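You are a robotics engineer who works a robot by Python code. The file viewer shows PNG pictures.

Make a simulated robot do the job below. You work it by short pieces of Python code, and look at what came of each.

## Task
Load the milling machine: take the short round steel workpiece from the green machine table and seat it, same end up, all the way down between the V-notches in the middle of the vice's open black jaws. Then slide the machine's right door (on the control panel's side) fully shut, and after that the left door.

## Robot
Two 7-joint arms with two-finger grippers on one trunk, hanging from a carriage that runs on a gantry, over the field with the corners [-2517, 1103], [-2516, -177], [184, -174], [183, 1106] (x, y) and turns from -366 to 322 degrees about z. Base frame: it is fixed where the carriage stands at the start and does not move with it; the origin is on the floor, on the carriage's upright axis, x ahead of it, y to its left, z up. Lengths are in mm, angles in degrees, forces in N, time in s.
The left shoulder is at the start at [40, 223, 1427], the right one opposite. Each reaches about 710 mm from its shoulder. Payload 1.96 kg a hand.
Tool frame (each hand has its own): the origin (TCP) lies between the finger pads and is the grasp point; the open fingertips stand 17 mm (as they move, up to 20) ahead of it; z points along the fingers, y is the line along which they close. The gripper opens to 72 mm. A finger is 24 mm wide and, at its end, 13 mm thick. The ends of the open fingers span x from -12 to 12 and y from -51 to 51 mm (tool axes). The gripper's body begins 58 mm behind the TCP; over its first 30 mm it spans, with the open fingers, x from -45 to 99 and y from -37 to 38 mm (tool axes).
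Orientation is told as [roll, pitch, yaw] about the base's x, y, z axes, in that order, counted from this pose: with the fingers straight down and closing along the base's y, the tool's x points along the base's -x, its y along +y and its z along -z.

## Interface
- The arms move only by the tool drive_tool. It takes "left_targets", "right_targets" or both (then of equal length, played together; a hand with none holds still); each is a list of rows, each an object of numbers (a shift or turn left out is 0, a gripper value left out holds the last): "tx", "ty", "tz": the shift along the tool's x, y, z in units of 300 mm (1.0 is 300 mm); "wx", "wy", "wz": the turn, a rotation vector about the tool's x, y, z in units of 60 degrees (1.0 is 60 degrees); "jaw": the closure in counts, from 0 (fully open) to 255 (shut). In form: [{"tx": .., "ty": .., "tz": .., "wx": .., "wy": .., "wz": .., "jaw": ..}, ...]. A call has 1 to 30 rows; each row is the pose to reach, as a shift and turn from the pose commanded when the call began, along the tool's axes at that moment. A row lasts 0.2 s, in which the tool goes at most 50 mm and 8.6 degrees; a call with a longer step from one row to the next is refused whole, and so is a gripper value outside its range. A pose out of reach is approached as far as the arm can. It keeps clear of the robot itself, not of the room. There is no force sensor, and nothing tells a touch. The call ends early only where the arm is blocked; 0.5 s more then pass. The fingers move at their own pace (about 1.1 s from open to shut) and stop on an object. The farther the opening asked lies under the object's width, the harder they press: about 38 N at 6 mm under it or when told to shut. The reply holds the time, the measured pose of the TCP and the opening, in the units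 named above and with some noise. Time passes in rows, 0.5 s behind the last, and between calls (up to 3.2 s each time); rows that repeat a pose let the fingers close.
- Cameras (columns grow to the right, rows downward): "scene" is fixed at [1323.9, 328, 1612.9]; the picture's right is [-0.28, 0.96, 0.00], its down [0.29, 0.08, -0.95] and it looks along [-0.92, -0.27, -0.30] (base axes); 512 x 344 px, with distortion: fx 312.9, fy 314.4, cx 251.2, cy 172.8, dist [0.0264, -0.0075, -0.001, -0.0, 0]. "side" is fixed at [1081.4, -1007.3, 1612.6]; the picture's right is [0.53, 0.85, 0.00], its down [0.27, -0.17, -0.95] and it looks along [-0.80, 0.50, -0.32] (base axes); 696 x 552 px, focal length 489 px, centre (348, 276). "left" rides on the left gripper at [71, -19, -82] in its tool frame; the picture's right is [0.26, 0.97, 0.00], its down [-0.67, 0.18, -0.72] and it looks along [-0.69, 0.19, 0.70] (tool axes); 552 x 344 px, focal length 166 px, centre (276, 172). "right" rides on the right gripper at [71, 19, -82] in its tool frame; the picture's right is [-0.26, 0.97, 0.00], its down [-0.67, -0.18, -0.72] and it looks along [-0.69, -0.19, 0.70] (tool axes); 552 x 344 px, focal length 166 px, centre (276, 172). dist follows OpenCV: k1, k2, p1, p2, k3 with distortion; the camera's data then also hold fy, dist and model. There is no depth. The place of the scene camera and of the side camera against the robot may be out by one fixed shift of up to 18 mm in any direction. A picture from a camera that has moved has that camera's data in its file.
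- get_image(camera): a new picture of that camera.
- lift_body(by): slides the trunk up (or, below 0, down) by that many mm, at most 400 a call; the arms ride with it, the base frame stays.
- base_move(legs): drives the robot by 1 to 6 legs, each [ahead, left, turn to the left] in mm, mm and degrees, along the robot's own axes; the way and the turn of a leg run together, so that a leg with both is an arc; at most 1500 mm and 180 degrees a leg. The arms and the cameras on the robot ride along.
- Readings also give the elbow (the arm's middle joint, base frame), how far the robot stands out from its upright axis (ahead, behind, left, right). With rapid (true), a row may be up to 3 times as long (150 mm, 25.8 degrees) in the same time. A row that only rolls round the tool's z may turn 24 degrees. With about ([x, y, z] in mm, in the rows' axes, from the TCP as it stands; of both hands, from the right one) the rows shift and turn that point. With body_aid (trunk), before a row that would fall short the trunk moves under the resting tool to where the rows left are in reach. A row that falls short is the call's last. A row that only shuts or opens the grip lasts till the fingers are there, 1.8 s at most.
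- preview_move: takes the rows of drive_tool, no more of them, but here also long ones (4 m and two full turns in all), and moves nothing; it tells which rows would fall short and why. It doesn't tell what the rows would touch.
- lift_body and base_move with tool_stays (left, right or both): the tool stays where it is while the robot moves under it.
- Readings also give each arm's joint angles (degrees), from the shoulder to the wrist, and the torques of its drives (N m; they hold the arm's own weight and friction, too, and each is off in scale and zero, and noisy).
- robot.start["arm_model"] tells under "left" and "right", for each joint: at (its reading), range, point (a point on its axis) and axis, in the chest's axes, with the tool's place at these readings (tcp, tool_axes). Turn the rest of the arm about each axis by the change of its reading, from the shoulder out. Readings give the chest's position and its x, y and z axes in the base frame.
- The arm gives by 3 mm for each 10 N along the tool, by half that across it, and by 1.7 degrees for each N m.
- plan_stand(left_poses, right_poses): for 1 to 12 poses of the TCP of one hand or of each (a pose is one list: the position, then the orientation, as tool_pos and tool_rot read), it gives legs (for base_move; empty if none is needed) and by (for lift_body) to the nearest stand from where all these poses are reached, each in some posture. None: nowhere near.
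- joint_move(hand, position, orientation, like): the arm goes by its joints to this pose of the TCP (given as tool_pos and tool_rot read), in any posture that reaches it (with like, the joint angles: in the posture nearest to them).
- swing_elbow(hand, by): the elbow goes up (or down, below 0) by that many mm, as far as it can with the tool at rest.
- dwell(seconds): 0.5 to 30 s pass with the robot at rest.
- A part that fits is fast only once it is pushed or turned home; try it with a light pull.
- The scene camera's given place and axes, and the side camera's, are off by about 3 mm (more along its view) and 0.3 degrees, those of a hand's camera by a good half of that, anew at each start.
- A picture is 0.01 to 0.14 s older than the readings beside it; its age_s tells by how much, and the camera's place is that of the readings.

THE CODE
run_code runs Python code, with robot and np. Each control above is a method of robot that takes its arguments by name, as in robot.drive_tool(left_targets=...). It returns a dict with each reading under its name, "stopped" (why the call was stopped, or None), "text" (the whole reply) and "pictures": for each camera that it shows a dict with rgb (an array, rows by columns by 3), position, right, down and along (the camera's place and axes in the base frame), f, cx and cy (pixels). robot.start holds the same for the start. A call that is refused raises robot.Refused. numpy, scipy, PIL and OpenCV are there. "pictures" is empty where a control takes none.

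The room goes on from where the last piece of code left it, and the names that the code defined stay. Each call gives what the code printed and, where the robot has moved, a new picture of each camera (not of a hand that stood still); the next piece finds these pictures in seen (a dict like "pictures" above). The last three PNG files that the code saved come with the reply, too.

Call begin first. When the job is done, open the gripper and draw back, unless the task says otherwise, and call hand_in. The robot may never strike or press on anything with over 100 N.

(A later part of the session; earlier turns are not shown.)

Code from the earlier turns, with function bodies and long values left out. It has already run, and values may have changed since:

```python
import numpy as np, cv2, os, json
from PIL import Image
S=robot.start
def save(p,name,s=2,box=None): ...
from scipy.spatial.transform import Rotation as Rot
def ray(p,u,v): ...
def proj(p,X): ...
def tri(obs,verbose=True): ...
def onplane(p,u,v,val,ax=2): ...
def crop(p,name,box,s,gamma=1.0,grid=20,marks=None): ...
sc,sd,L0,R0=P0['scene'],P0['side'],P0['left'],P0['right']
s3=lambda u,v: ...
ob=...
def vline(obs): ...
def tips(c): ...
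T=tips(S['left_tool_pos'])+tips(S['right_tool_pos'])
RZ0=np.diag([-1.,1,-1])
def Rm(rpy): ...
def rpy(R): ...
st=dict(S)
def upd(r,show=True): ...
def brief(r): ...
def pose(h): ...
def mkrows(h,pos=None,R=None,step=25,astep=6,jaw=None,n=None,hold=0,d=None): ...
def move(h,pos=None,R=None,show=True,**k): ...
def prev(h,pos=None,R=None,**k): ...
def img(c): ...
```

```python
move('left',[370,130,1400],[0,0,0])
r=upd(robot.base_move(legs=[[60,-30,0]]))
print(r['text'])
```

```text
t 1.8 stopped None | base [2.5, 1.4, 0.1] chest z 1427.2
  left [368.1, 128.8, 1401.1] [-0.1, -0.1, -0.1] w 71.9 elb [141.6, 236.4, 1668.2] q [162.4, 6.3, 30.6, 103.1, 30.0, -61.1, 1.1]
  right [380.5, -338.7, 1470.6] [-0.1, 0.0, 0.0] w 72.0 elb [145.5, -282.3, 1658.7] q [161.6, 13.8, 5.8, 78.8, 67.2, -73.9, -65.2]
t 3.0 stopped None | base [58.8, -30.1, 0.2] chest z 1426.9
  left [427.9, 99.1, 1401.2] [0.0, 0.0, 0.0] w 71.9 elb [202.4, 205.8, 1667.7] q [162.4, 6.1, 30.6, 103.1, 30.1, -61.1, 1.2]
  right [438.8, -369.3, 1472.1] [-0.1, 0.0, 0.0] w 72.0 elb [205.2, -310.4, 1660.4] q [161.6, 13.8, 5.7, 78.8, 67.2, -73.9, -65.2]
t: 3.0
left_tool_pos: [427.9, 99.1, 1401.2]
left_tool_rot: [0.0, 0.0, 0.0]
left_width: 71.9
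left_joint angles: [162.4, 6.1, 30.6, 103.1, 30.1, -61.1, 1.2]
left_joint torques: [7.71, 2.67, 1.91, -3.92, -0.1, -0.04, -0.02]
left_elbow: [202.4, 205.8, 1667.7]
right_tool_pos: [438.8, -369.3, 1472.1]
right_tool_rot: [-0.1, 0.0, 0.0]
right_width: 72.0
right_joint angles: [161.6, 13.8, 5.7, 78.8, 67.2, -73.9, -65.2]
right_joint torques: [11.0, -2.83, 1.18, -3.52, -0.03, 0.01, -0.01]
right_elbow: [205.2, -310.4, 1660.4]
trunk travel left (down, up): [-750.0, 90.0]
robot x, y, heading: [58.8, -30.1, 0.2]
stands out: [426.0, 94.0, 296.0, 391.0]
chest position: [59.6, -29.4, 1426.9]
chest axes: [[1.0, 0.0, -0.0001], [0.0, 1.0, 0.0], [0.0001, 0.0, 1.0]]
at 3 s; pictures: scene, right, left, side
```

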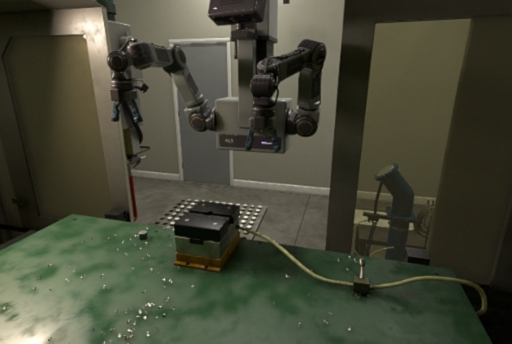

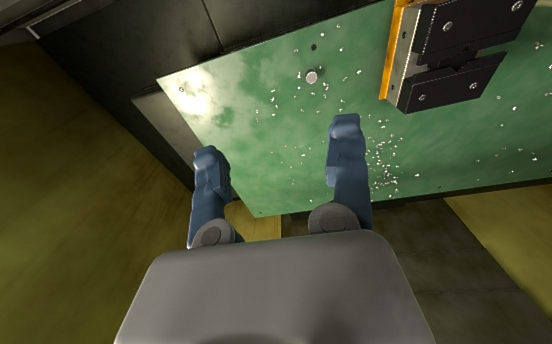

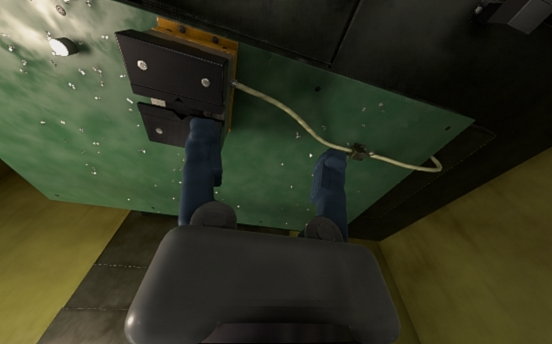

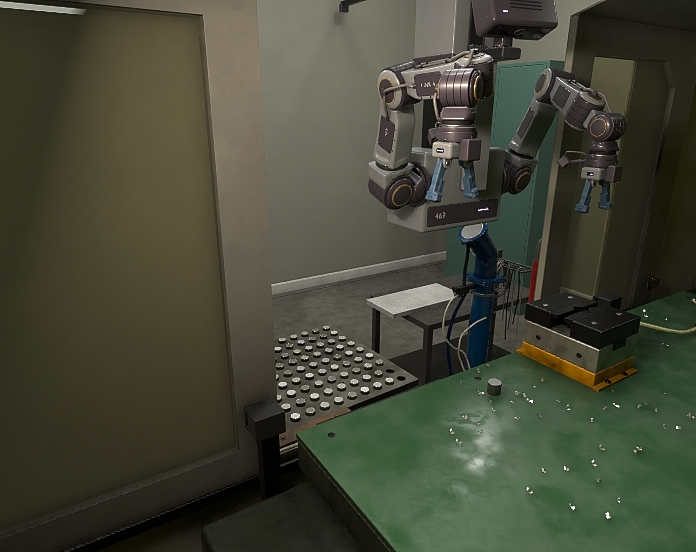

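```python
move('left',[440,130,1400],[0,0,0])
prev('right',[522,-50,1290],[0,0,0])
move('right',[500,-120,1330],[0,0,0])
V=[img('right')]
move('right',[522,-50,1275],[0,0,0])
V.append(img('right'))
crop(V[-1],'a.png',(180,30,420,210),6,0.55)
```

```text
t 3.9 stopped None | base [59.1, -30.3, 0.2] chest z 1426.9
  left [440.0, 130.9, 1399.6] [-0.1, 0.0, 0.0] w 71.9 elb [203.2, 215.5, 1668.0] q [162.1, 7.2, 24.9, 101.6, 29.6, -61.5, -4.5]
  right [439.1, -369.5, 1472.1] [-0.1, 0.0, 0.0] w 72.0 elb [208.3, -312.0, 1659.0] q [161.6, 13.8, 5.8, 78.8, 67.2, -73.9, -65.1]
every row is in reach
t 6.8 stopped None | base [59.1, -30.3, 0.2] chest z 1426.9
  left [440.0, 130.9, 1399.6] [0.0, 0.0, 0.0] w 71.9 elb [204.6, 213.4, 1666.3] q [162.2, 7.1, 24.9, 101.7, 29.7, -61.5, -4.5]
  right [500.9, -120.4, 1329.0] [-0.2, 0.1, -0.1] w 72.0 elb [301.9, -238.1, 1593.3] q [133.8, 1.5, 45.0, 77.9, 56.9, -51.3, -16.2]
t 8.4 stopped None | base [59.1, -30.3, 0.2] chest z 1426.9
  left [440.0, 130.9, 1399.6] [0.0, 0.0, 0.0] w 71.9 elb [204.6, 213.4, 1666.3] q [162.2, 7.1, 24.9, 101.7, 29.7, -61.5, -4.5]
  right [521.6, -48.9, 1275.9] [0.5, -0.1, -0.1] w 72.0 elb [324.5, -174.3, 1542.5] q [122.2, -12.8, 42.7, 60.9, 52.6, -52.7, -11.5]
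at 8 s; pictures: scene, right, left, side, a.png
```

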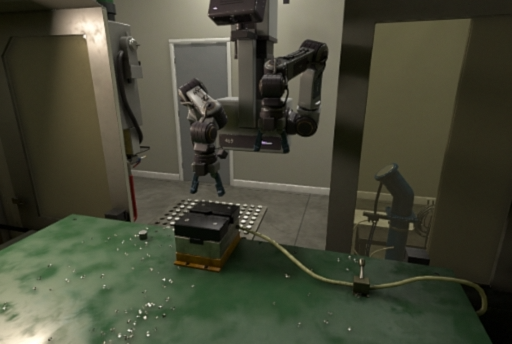

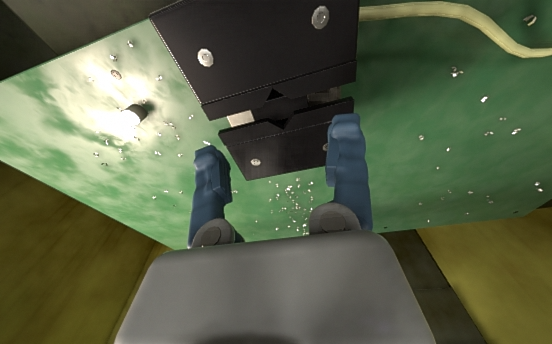

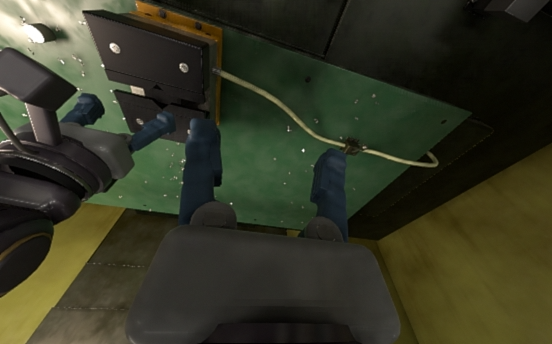

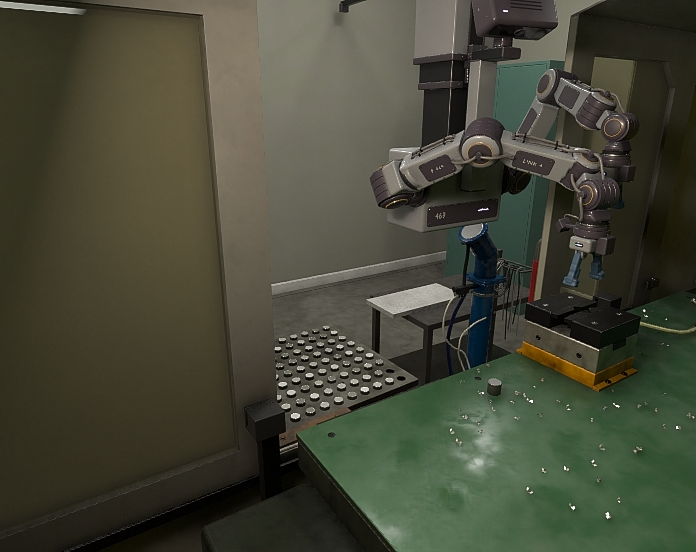

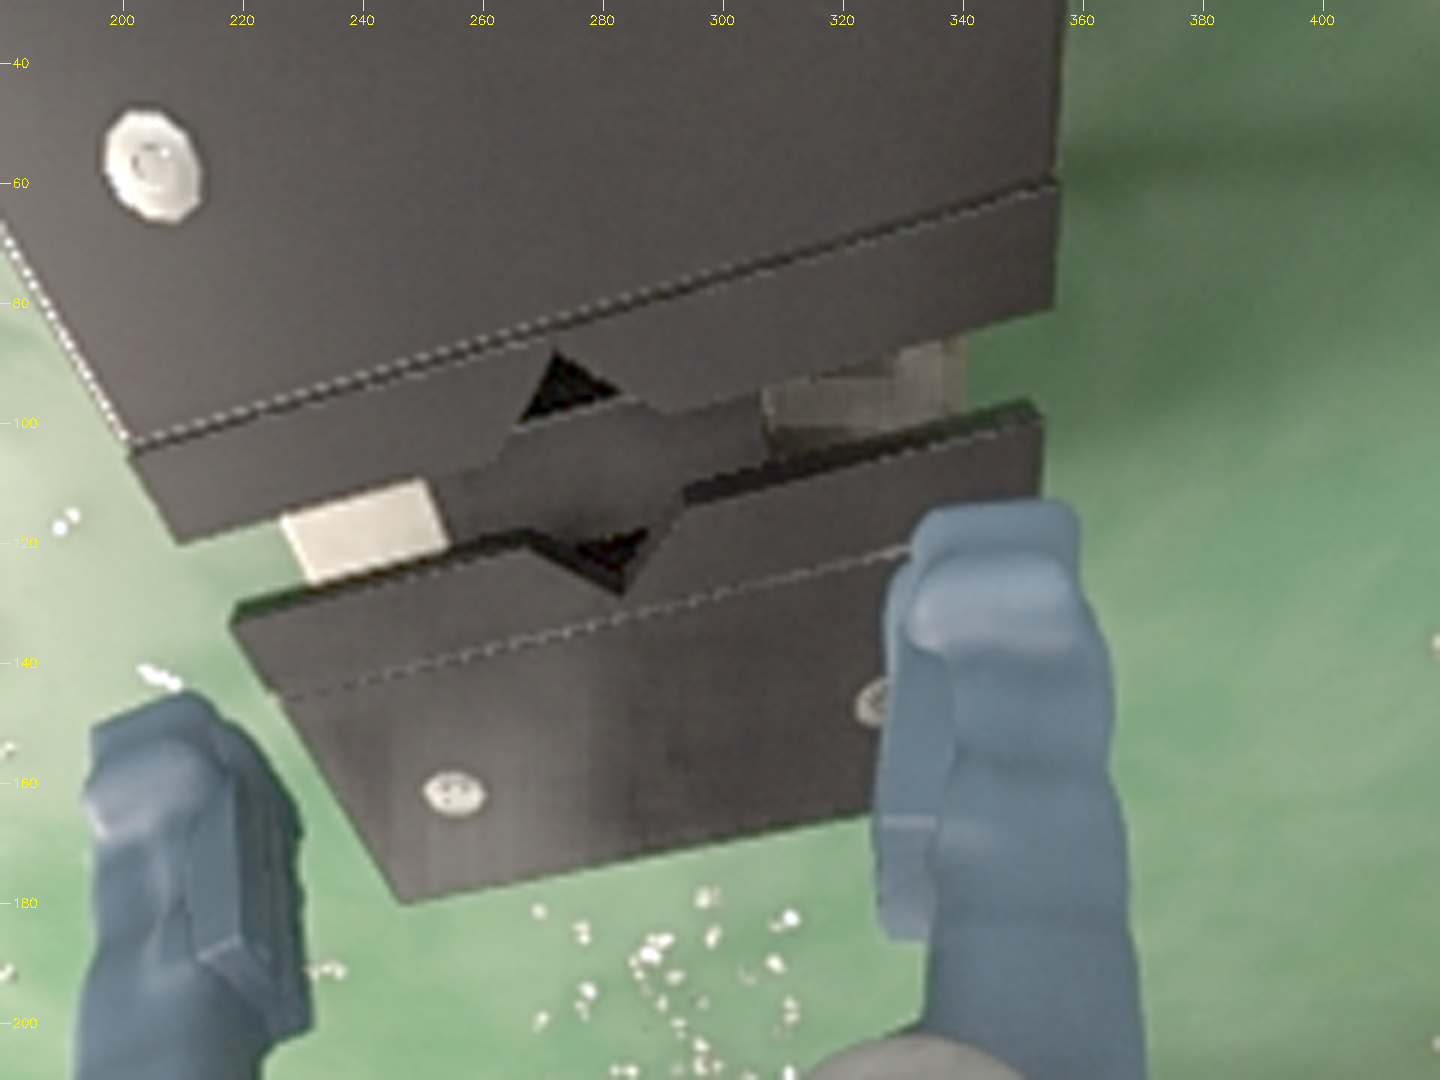

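```python
for p in ([490,-50,1250],[545,-50,1250],[520,-110,1250],[520,-15,1250]):
    move('right',p,[0,0,0],hold=2,show=False); V.append(img('right')); print(st['right_tool_pos'],st['right_tool_rot'],V[-1]['position'])
c0=np.array([522,-50,1203.])
ims=[]
for p in V:
    u,v=proj(p,c0).round().astype(int); u=int(np.clip(u,60,490)); v=int(np.clip(v,45,290))
    ims.append(crop(p,'t.png',(u-60,v-45,u+60,v+45),7,0.5,grid=10))
os.remove('t.png')
Image.fromarray(np.hstack(ims[0:2])).save('a.png');Image.fromarray(np.hstack(ims[2:4])).save('b.png');Image.fromarray(np.hstack(ims[4:6])).save('c.png')
```

```text
[489.8, -50.5, 1252.4] [0.0, -0.2, 0.0] [ 419.7  -31.5 1334.5]
[545.1, -49.2, 1248.7] [-0.1, 0.4, 0.2] [ 475.5  -29.9 1331.8]
[521.0, -110.2, 1248.9] [-0.1, -0.2, 0.0] [ 450.6  -90.9 1333.7]
[518.7, -14.3, 1250.1] [-0.2, -0.1, 0.0] [ 447.7    6.7 1332.8]
at 13 s; pictures: scene, right, side, a.png, b.png, c.png
```

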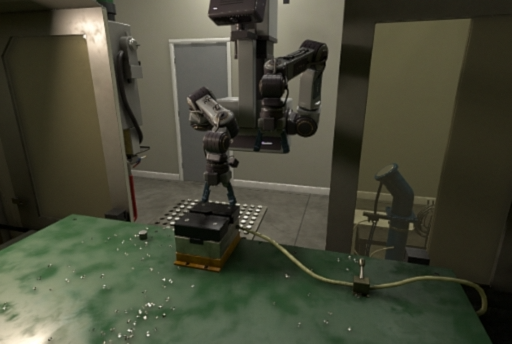

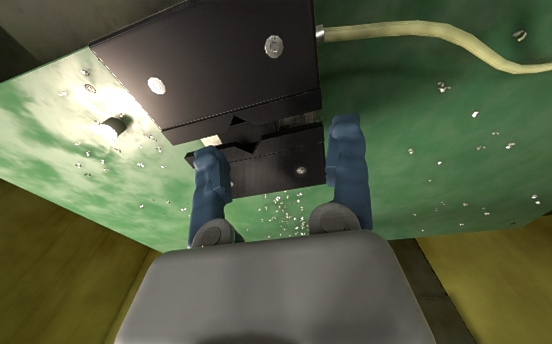

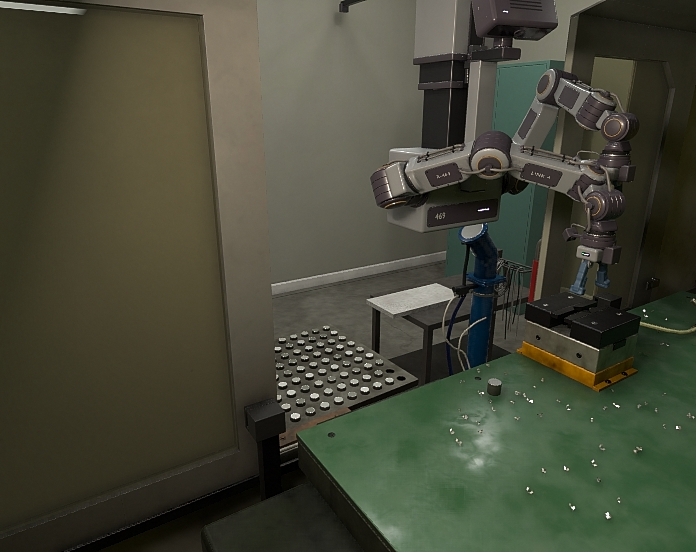

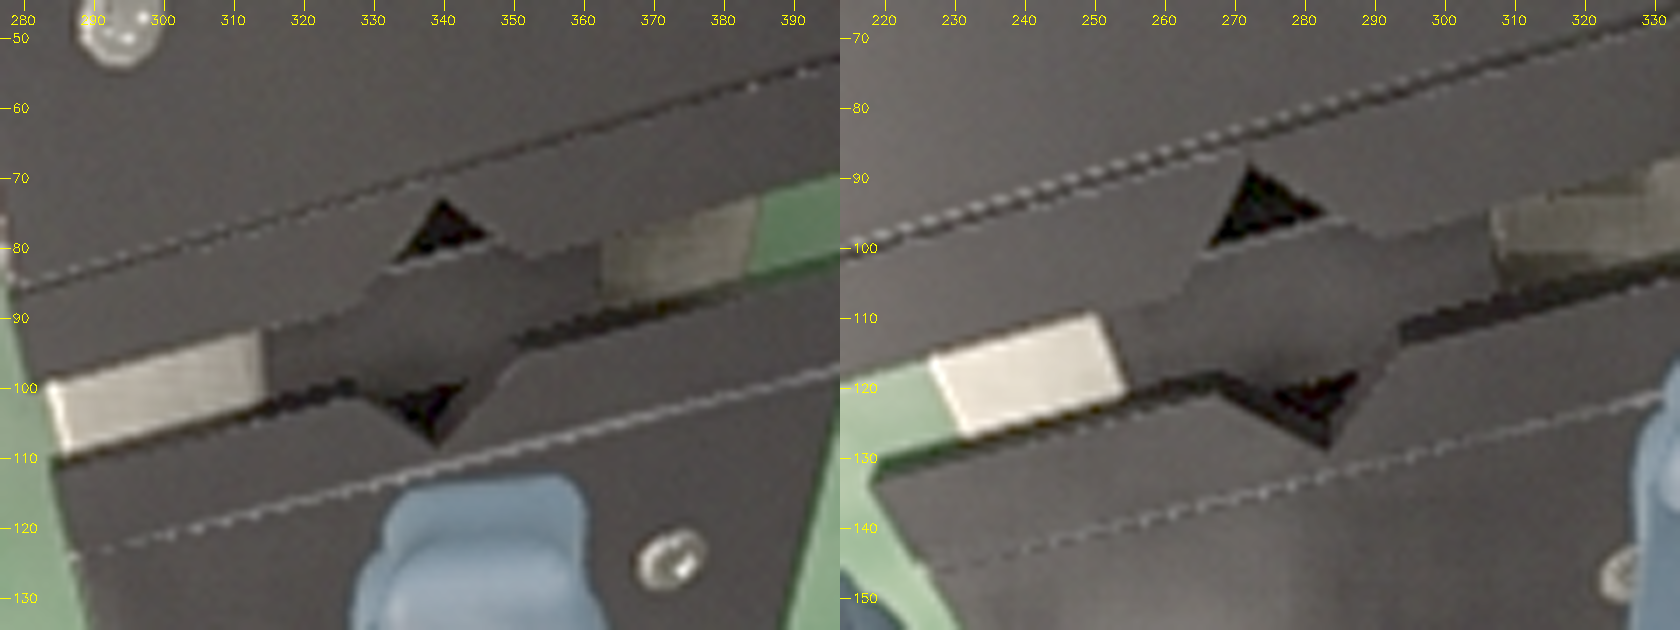

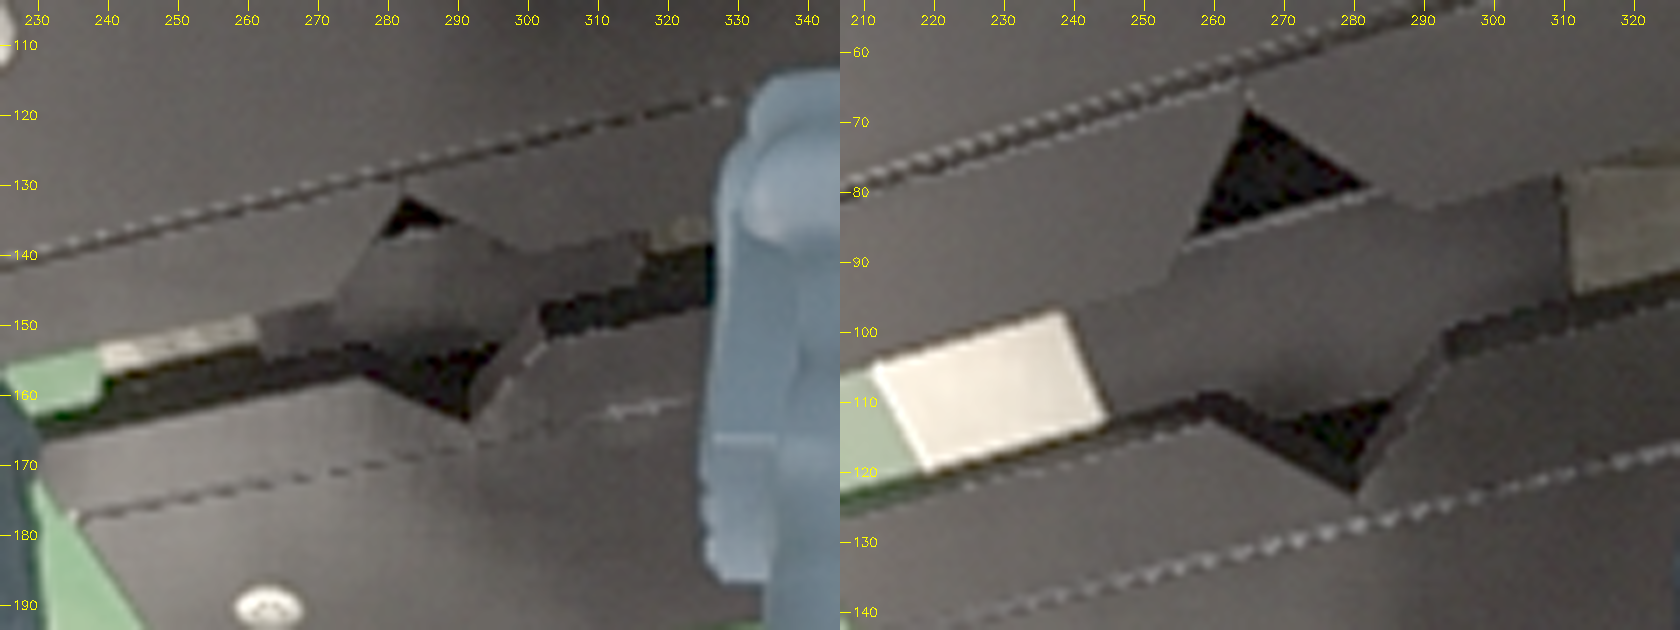

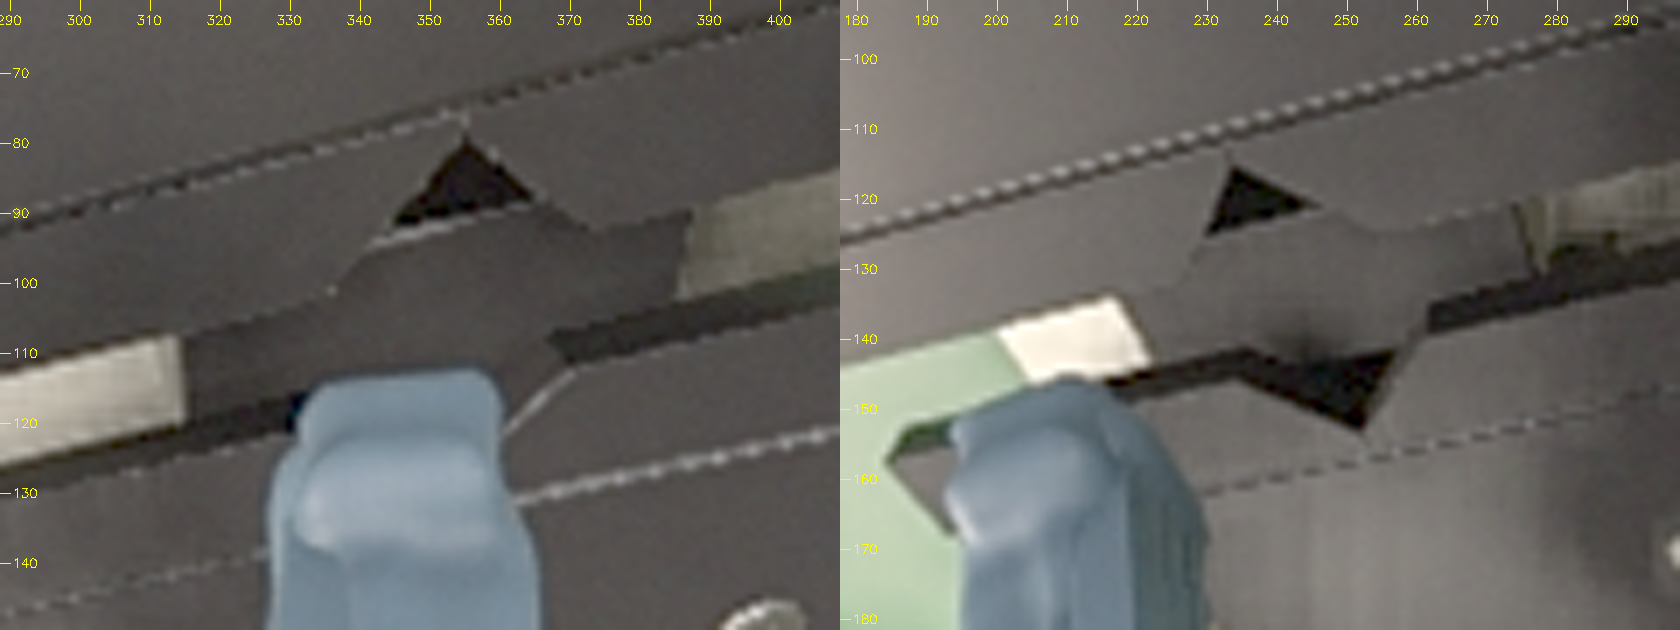

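```python
F={'nA':[(340,72.7),(272.3,87.7),(282.3,131.3),(264.7,67.5),(355.3,79.3),(233.7,114.7)],
'fA':[(339,108.5),(283.3,129),(291.7,164),(280.3,123.5),None,(252.5,153.3)],
'n-':[(328,88.5),(262.5,107),(272,146.7),(253,93),(336,101),(226,132)],
'n+':[(352,81.5),(290.5,98.5),(299,139.5),(289.5,82.5),(373.5,92.5),(255.5,124.5)],
'f-':[(328,101.5),(267,120.5),(276,157.3),(259.5,112.7),None,(235,145.5)],
'f+':[(350.5,94.5),(293.7,114),(302,152.2),(293.3,104.3),(371,112.5),(261.5,139.3)],
'f-b':[(326.5,98.7),(266.5,117.3),(275,152.5),(259,108.5),None,(235,141.3)],
'f+b':[(350,92),(293.5,110),(301.5,147.3),(293,100),(367,107),(261.3,135)]}
FX={}
for k,o in F.items():
    print(k,end=' ');FX[k]=tri([(V[i],*uv) for i,uv in enumerate(o) if uv])
print('centre',np.mean([FX[k] for k in('nA','fA','n-','n+','f-','f+')],0))
for i in range(4):
    r=robot.get_image(camera='right'); p=r['pictures']['right']; print([k for k in r.keys()][:6],r.get('right_tool_pos'),p['position'],p['along'])
for i in range(3):
    r=robot.dwell(seconds=0.5); print(r['right_tool_pos'],r['right_tool_rot'])
```

```text
nA [ 503.4  -46.1 1200.5] res [1.8, 0.7, 1.7, 0.5, 0.8, 1.0]
fA [ 548.3  -46.5 1197.8] res [1.0, 0.4, 1.2, 0.6, 0.5]
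n- [ 516.8  -59.9 1201.2] res [1.7, 0.0, 1.7, 0.7, 0.4, 1.2]
n+ [ 517.3  -32.  1199.5] res [1.3, 0.5, 2.3, 0.8, 1.0, 1.1]
f- [ 534.3  -60.6 1197.7] res [1.9, 0.9, 1.6, 0.2, 0.9]
f+ [ 533.6  -32.1 1199.2] res [0.5, 0.6, 1.8, 0.6, 1.7, 1.1]
f-b [ 533.3  -61.2 1191.3] res [1.9, 0.4, 1.9, 0.2, 0.7]
f+b [ 532.8  -31.8 1192.4] res [1.0, 0.7, 1.7, 0.7, 0.4, 0.5]
centre [ 525.61976678  -46.19963105 1199.30957221]
['stopped', 'text', 'taken', 'pictures'] None [ 447.7    6.7 1332.8] [ 0.6901 -0.1894 -0.6986]
['stopped', 'text', 'taken', 'pictures'] None [ 447.7    6.7 1332.8] [ 0.6901 -0.1894 -0.6986]
['stopped', 'text', 'taken', 'pictures'] None [ 447.7    6.7 1332.8] [ 0.6901 -0.1894 -0.6986]
['stopped', 'text', 'taken', 'pictures'] None [ 447.7    6.7 1332.8] [ 0.6901 -0.1894 -0.6986]
[518.9, -14.3, 1250.2] [-0.1, -0.1, 0.0]
[518.9, -14.4, 1250.2] [-0.1, -0.1, 0.0]
[518.9, -14.4, 1250.2] [-0.1, -0.1, 0.0]
at 15 s; pictures: scene, side
```

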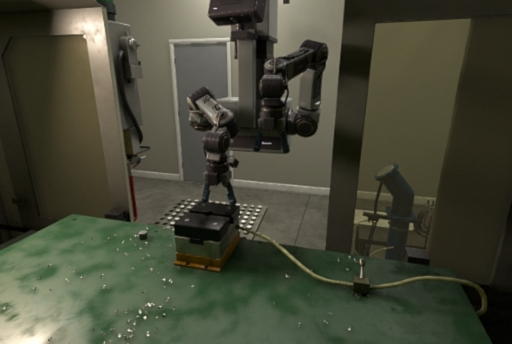

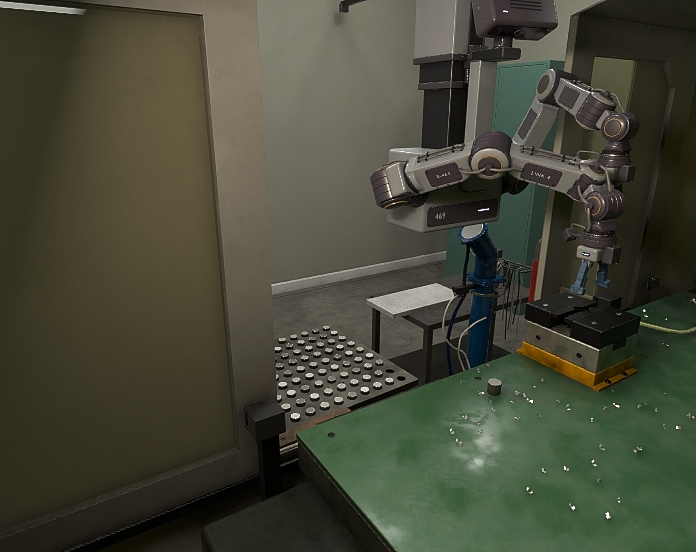

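```python
move('right',[510,-100,1280],[0,0,0],show=False)
move('right',[500,-298,1260],[0,0,0],show=False)
W=[]
for p in ([500,-298,1190],[530,-298,1150],[490,-298,1135],[517,-298,1135]):
    move('right',p,[0,0,0],hold=2,show=False); W.append(img('right')); print(st['right_tool_pos'],st['right_tool_rot'],W[-1]['position'])
c0=np.array([519,-298,1085.])
ims=[]
for p in W:
    u,v=proj(p,c0).round().astype(int); u=int(np.clip(u,60,490)); v=int(np.clip(v,45,290))
    ims.append(crop(p,'t.png',(u-40,v-40,u+40,v+40),10,0.8,grid=10))
os.remove('t.png')
Image.fromarray(np.hstack(ims[0:2])).save('a.png');Image.fromarray(np.hstack(ims[2:4])).save('b.png')
```

```text
[498.4, -297.9, 1188.2] [0.1, 0.0, 0.1] [ 429.9 -278.  1271.6]
[530.9, -296.2, 1150.1] [-0.2, 0.3, 0.0] [ 462.5 -277.4 1234.8]
[491.7, -298.6, 1137.5] [-0.2, -0.6, 0.0] [ 421.1 -278.4 1219.4]
[516.6, -299.0, 1132.3] [0.2, 0.3, 0.0] [ 448.6 -278.3 1216.8]
at 22 s; pictures: scene, right, side, a.png, b.png
```

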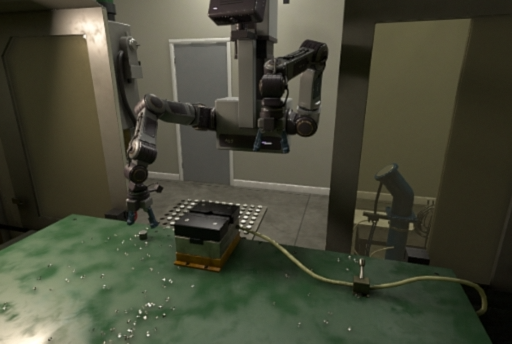

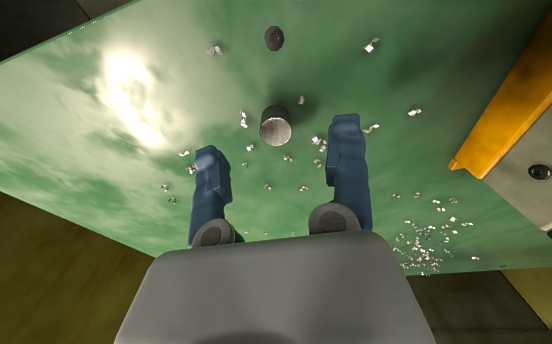

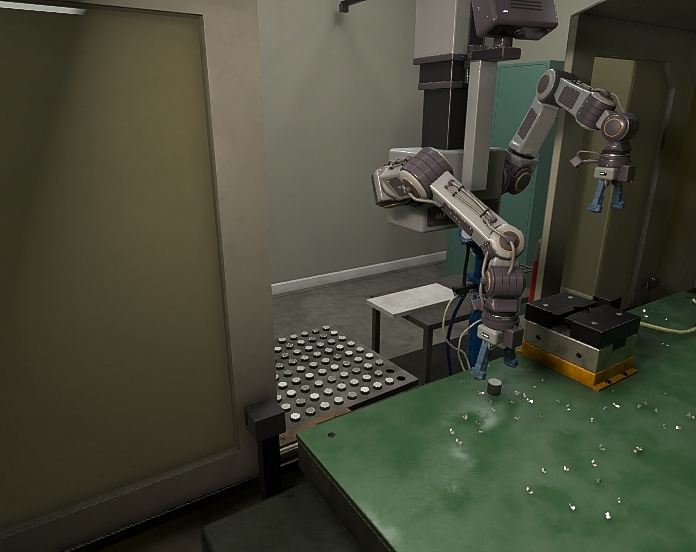

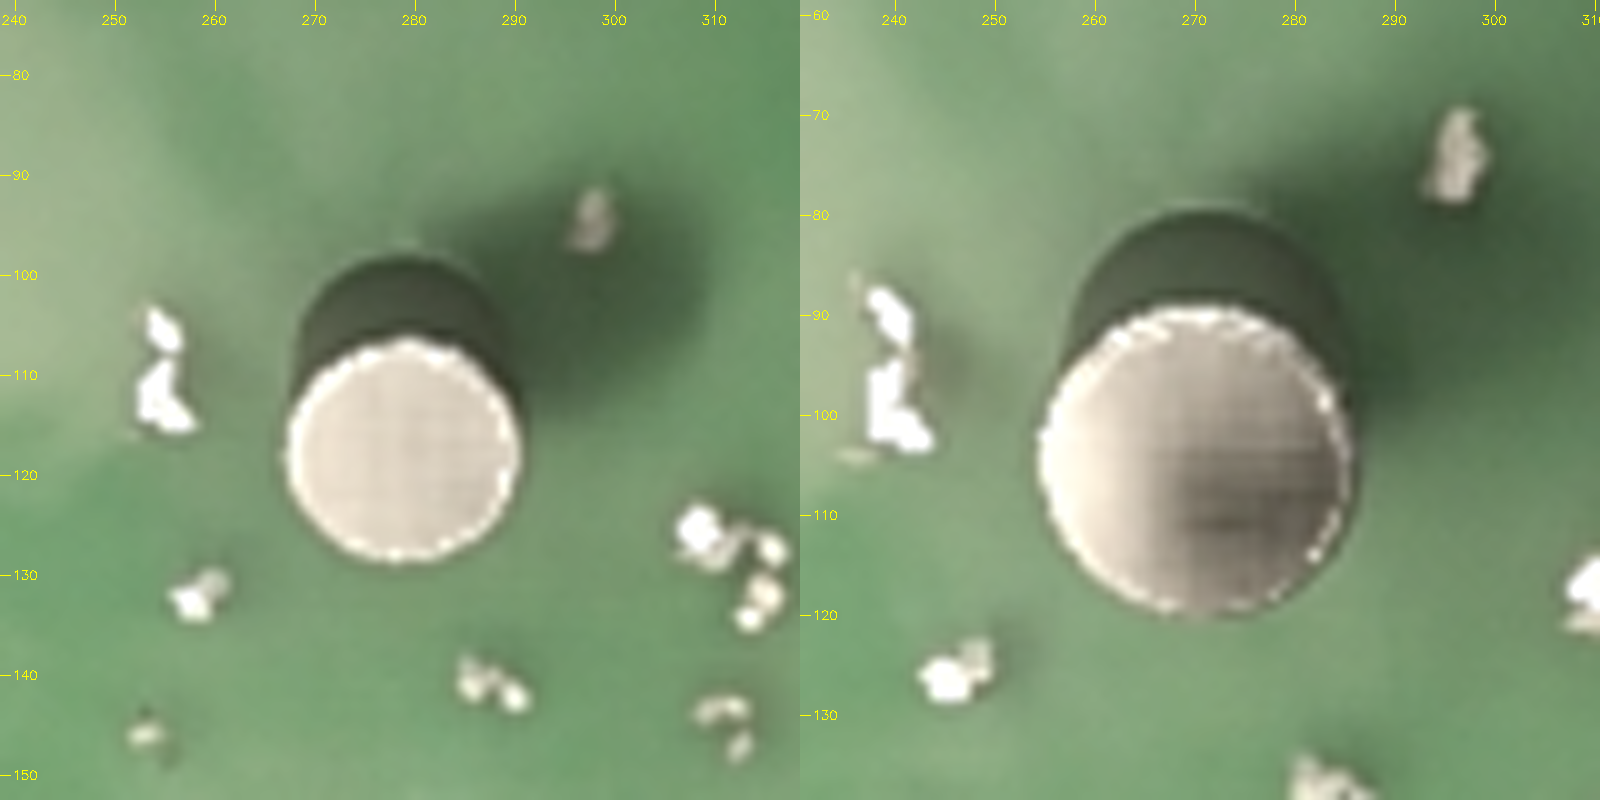

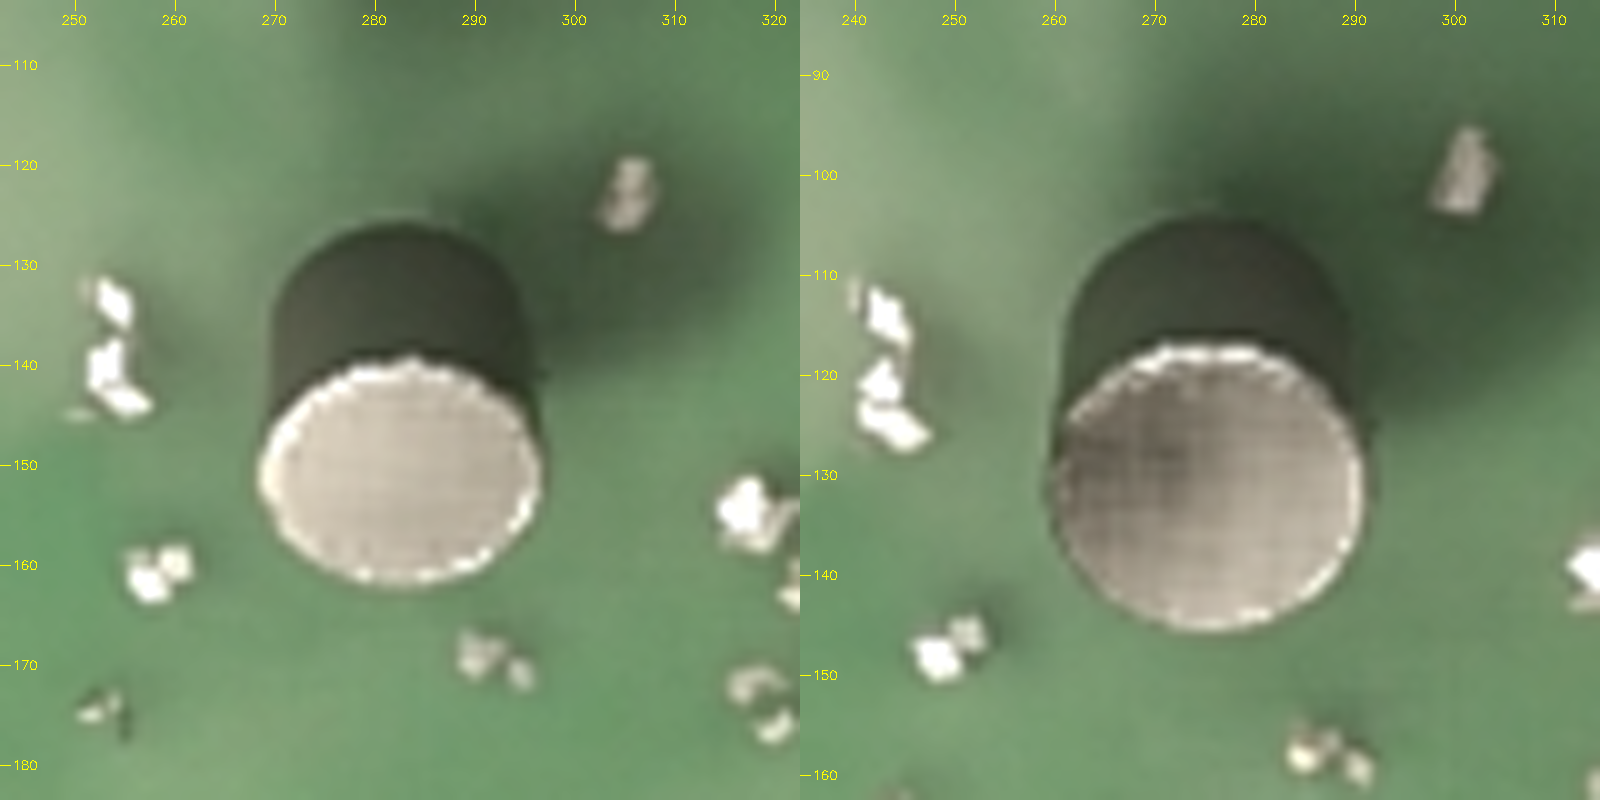

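```python
from scipy.optimize import least_squares
th=np.linspace(0,2*np.pi,361)
def circ(c,r): return np.stack([c[0]+r*np.cos(th),c[1]+r*np.sin(th),np.full_like(th,c[2])],1)
# (umin,umax,vmin,vmax of top, vmin of bottom)
O=[(267,290.7,106.3,128.8,98.0),(254.3,286,89,120.2,79.3),(268.5,296.7,139.4,162.2,125.6),(259.3,291.2,116.8,145.6,103.9)]
def res(x,Ws,Os):
    r=[]
    for p,o in zip(Ws,Os):
        a=proj(p,circ(x[:3],x[3]));b=proj(p,circ([x[0],x[1],x[2]-x[4]],x[3]))
        r+=[a[:,0].min()-o[0],a[:,0].max()-o[1],a[:,1].min()-o[2],a[:,1].max()-o[3],b[:,1].min()-o[4]]
    return np.array(r)
s=least_squares(res,[519,-298,1095,14.5,24],args=(W,O));print(s.x.round(1),s.fun.round(1))
tri([(p,(o[0]+o[1])/2,(o[2]+o[3])/2) for p,o in zip(W,O)]+[(R0,302.5,102.5)])
```

```text
[ 519.9 -298.6 1096.4   13.4   23.6] [ 0.   0.   0.8  0.3  0.2  0.5  0.6  0.   0.2  0.1  0.1  0.2  0.6 -0.1
  0.4 -1.  -0.4 -0.6 -0.9 -0.6]
[ 518.6 -298.5 1096.5] res [0.3, 0.3, 0.2, 1.3, 1.7]
at 22 s; pictures: none, as the robot has not moved
```

```python
def yline(obs):
    A=[];b=[]
    for p,u,v in obs:
        o,d=ray(p,u,v);n=np.array([-d[2],d[0]]);n/=np.linalg.norm(n);A.append(n);b.append(n@o[[0,2]])
    X=np.linalg.lstsq(np.array(A),np.array(b),rcond=None)[0];print(X.round(1),(np.array(A)@X-b).round(1));return X
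print('support near edge');yline([(V[3],269,83.5),(V[2],283,137),(V[1],275,98.3),(V[0],340,80.5),(V[4],354,91),(V[5],238,123.3)])
print('support far edge');yline([(V[3],278,111.3),(V[2],290,153.3),(V[1],282,118.7),(V[0],338,100),(V[5],251,142.7)])
print('plate near edge');yline([(V[3],239,96.7),(V[2],260,148.5),(V[1],250,109.3),(V[0],313,91.5),(V[4],313,107.3),(V[5],217,133.7)])
def xline(obs):
    A=[];b=[]
    for p,u,v in obs:
        o,d=ray(p,u,v);n=np.array([-d[2],d[1]]);n/=np.linalg.norm(n);A.append(n);b.append(n@o[[1,2]])
    X=np.linalg.lstsq(np.array(A),np.array(b),rcond=None)[0];print(X.round(1),(np.array(A)@X-b).round(1));return X
print('support -y edge');xline([(V[3],242,104),(V[2],262,151),(V[1],252.7,114.5),(V[0],314,96),(V[4],314.7,113),(V[5],220,138.5)])
print('support +y edge');xline([(V[3],310.3,86),(V[2],317,139),(V[1],307.3,99),(V[0],362.5,83),(V[4],386.3,96),(V[5],275,125)])
move('right',[519.5,-298.5,1150],[0,0,0],show=False)
r=move('right',jaw=160,n=1,hold=1)
p=img('right'); q=img('side'); s_=img('scene')
crop(p,'a.png',(180,70,380,250),6,0.8)
u,v=proj(q,np.array(st['right_tool_pos'])+[-14,2,5]).astype(int)
crop(q,'b.png',(u-45,v-55,u+45,v+50),10,0.7)
u,v=proj(s_,np.array(st['right_tool_pos'])+[-14,2,5]).astype(int)
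crop(s_,'c.png',(u-35,v-35,u+35,v+35),12,0.6)
```

```text
support near edge
[ 517.7 1187.5] [ 0.3  0.1  0.4 -0.7 -0.8  0.7]
support far edge
[ 542.9 1185.1] [ 0.1 -0.   0.6 -0.7 -0. ]
plate near edge
[ 517.4 1198.7] [ 0.2 -0.1  0.6 -0.9 -0.7  0.9]
support -y edge
[ -75.4 1188.6] [-0.8  1.4 -0.2 -0.3  0.2 -0.3]
support +y edge
[ -16. 1190.] [-0.2  0.3 -0.1  0.   0.   0. ]
t 23.8 stopped None | base [59.1, -30.2, 0.2] chest z 1426.3
  left [440.0, 130.9, 1399.6] [0.0, 0.0, 0.0] w 71.9 elb [202.8, 214.4, 1669.0] q [162.2, 7.1, 24.9, 101.6, 29.7, -61.5, -4.5]
  right [521.2, -298.0, 1150.4] [0.2, 0.2, 0.0] w 26.4 elb [335.1, -342.2, 1495.8] q [112.4, 23.8, 31.3, 78.4, 44.3, -29.3, -34.1]
at 24 s; pictures: scene, right, side, a.png, b.png, c.png
```

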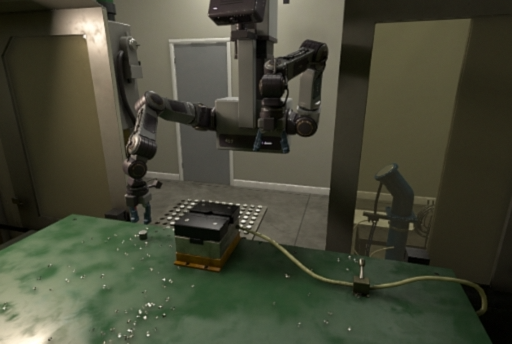

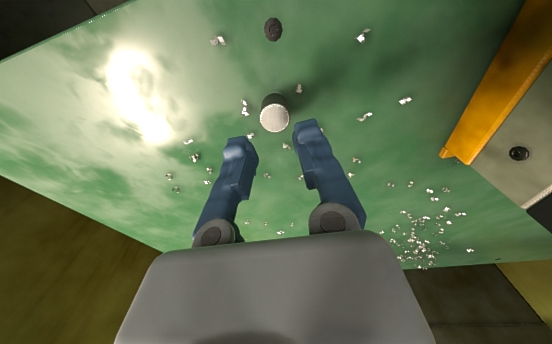

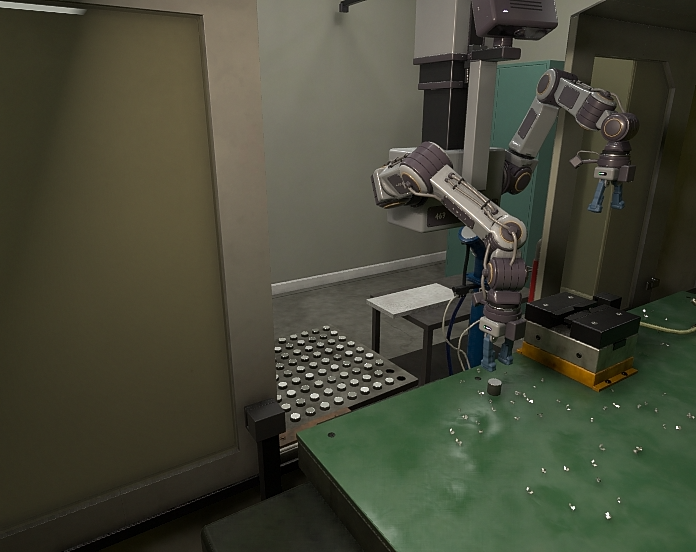

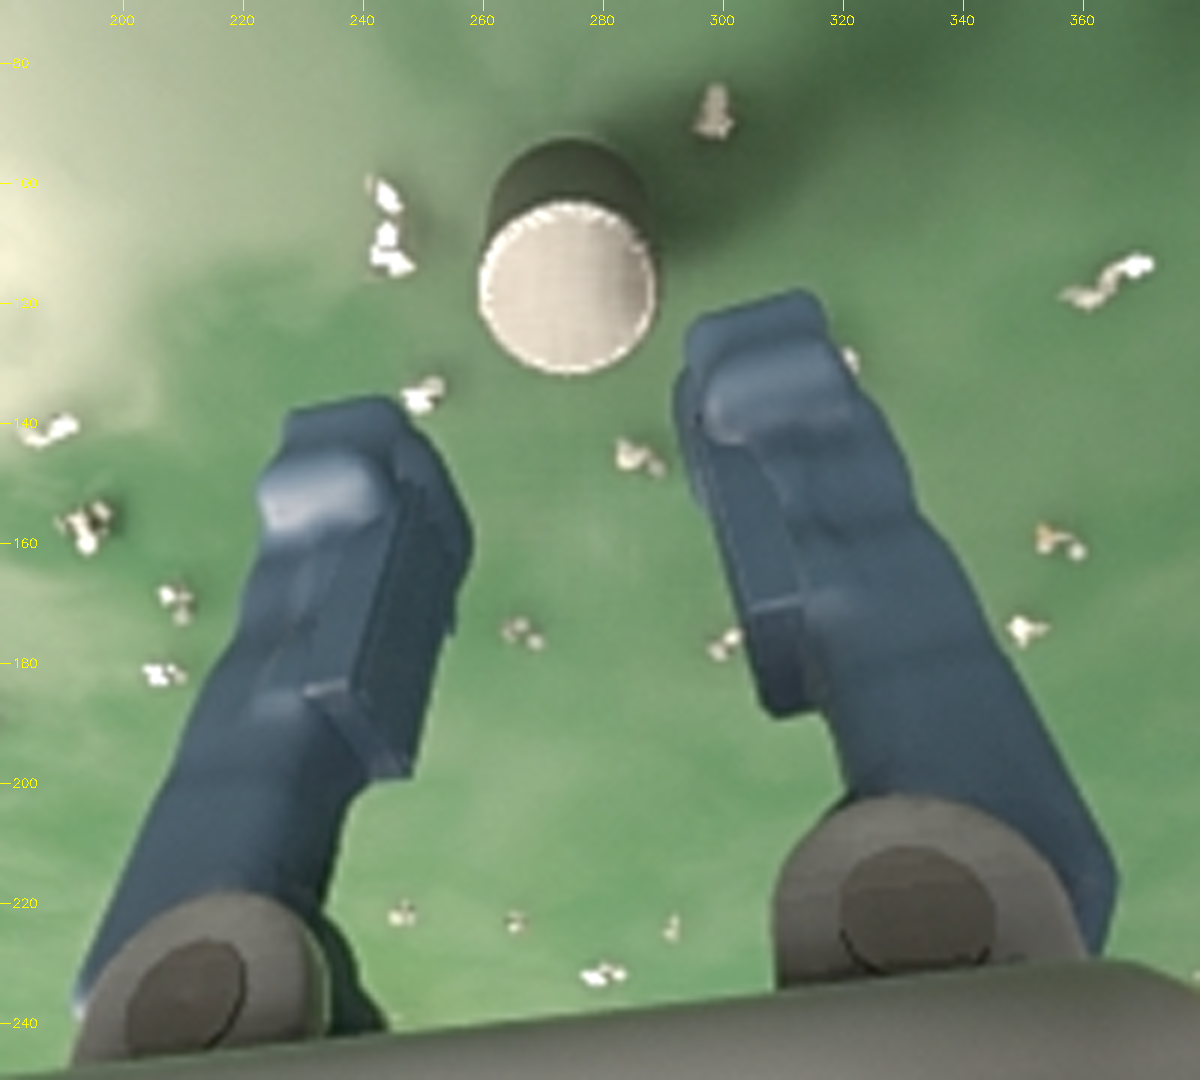

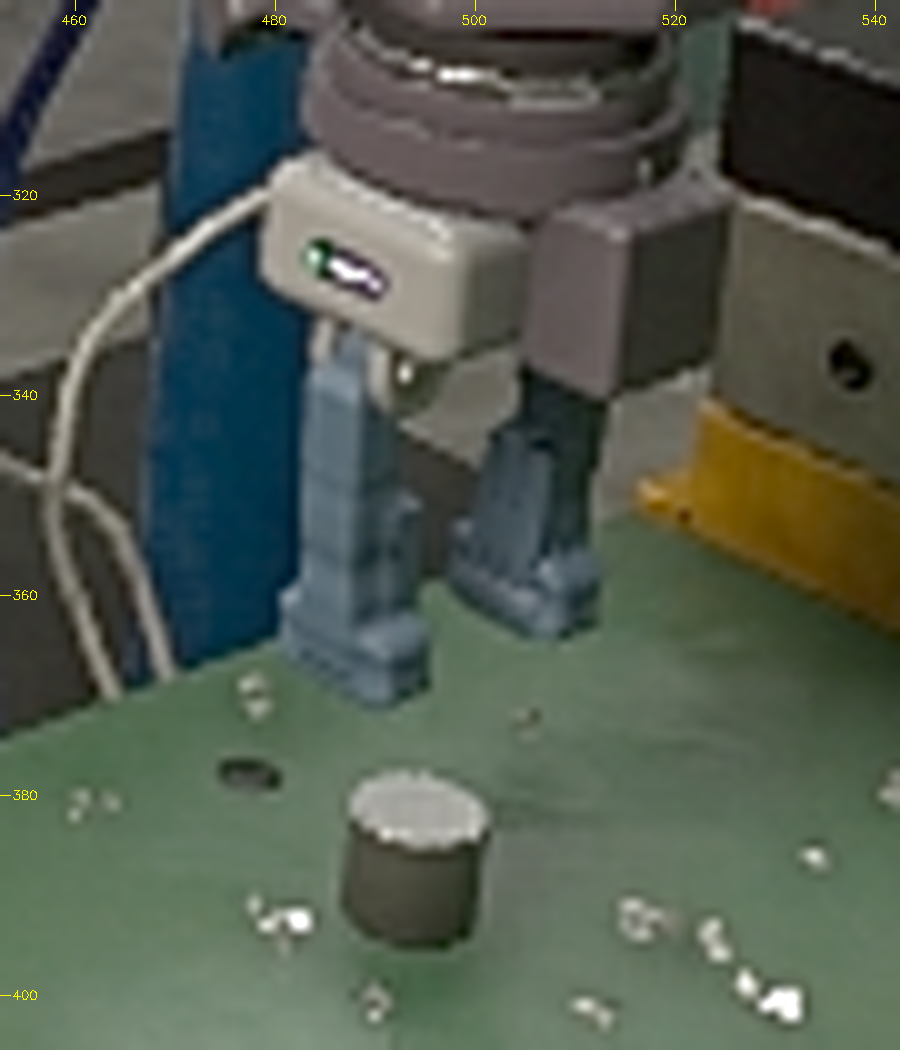

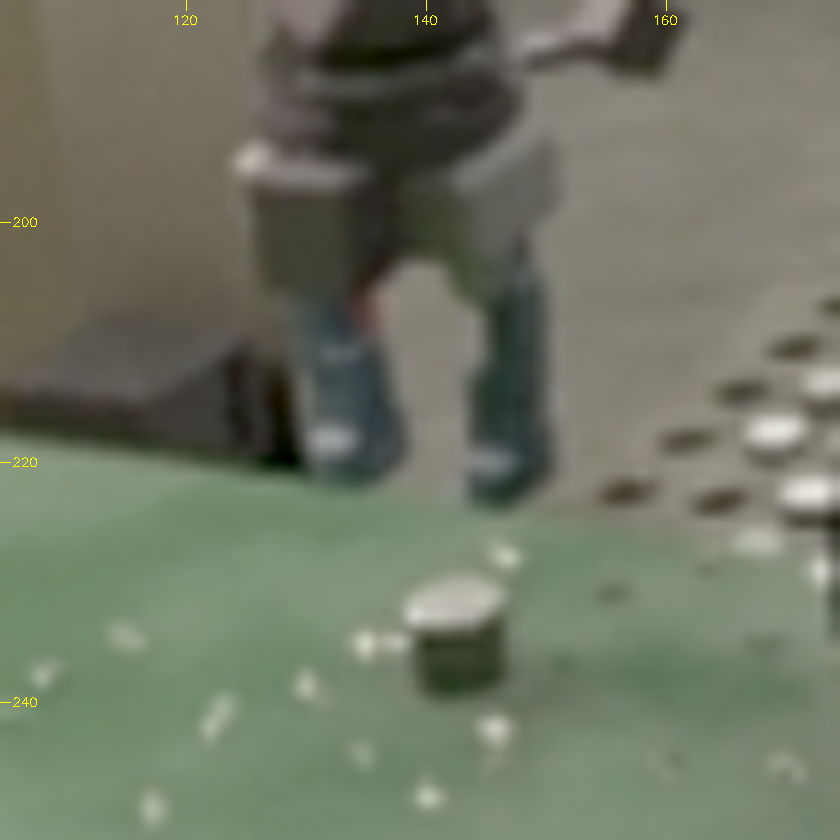

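```python
def toolcam(p,h='right'):
    # camera in tool frame
    P,R=pose(h); q=dict(p); q['position']=R.T@(p['position']-P)
    for k in('right','down','along'): q[k]=R.T@p[k]
    return q
tc=toolcam(p); print(tc['position'],tc['along'])
for uv in((296,123),(315,118),(228,138),(244,135.5)): print(onplane(tc,*uv,12,0).round(1))
move('right',jaw=90,n=1,show=False)
move('right',[519.3,-298.5,1122],[0,0,0],step=10,hold=2)
move('right',[519.3,-298.5,1106],[0,0,0],step=5,hold=2)
p=img('right'); q=img('side')
crop(p,'a.png',(180,70,380,250),6,0.8,marks=proj(p,circ([519.5,-298.6,1096.4],13.4)[::15]))
crop(q,'b.png',(450,330,540,420),10,0.7)
```

```text
[ 70.28685415  19.68630774 -81.98693446] [-0.68865149 -0.18724617  0.70045109]
[12.  17.8 20. ]
[12.  30.5 20.5]
[ 12.  -32.9  21.9]
[ 12.  -19.9  20. ]
t 25.7 stopped None | base [59.1, -30.2, 0.2] chest z 1426.3
  left [440.0, 130.9, 1399.6] [0.0, 0.0, 0.0] w 71.9 elb [202.8, 214.4, 1669.0] q [162.2, 7.1, 24.9, 101.6, 29.7, -61.5, -4.5]
  right [518.1, -297.1, 1122.8] [-0.2, 0.1, 0.0] w 46.1 elb [342.7, -344.8, 1481.6] q [108.3, 23.1, 30.9, 76.9, 42.0, -26.7, -33.4]
t 27.0 stopped None | base [59.1, -30.2, 0.2] chest z 1426.3
  left [440.0, 130.9, 1399.6] [0.0, 0.0, 0.0] w 71.9 elb [202.8, 214.4, 1669.0] q [162.2, 7.1, 24.9, 101.6, 29.7, -61.5, -4.5]
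  right [517.7, -298.4, 1105.3] [0.0, -0.5, 0.0] w 46.1 elb [344.0, -343.2, 1472.3] q [105.5, 22.9, 30.7, 75.3, 40.1, -25.3, -33.3]
at 27 s; pictures: scene, right, side, a.png, b.png
```

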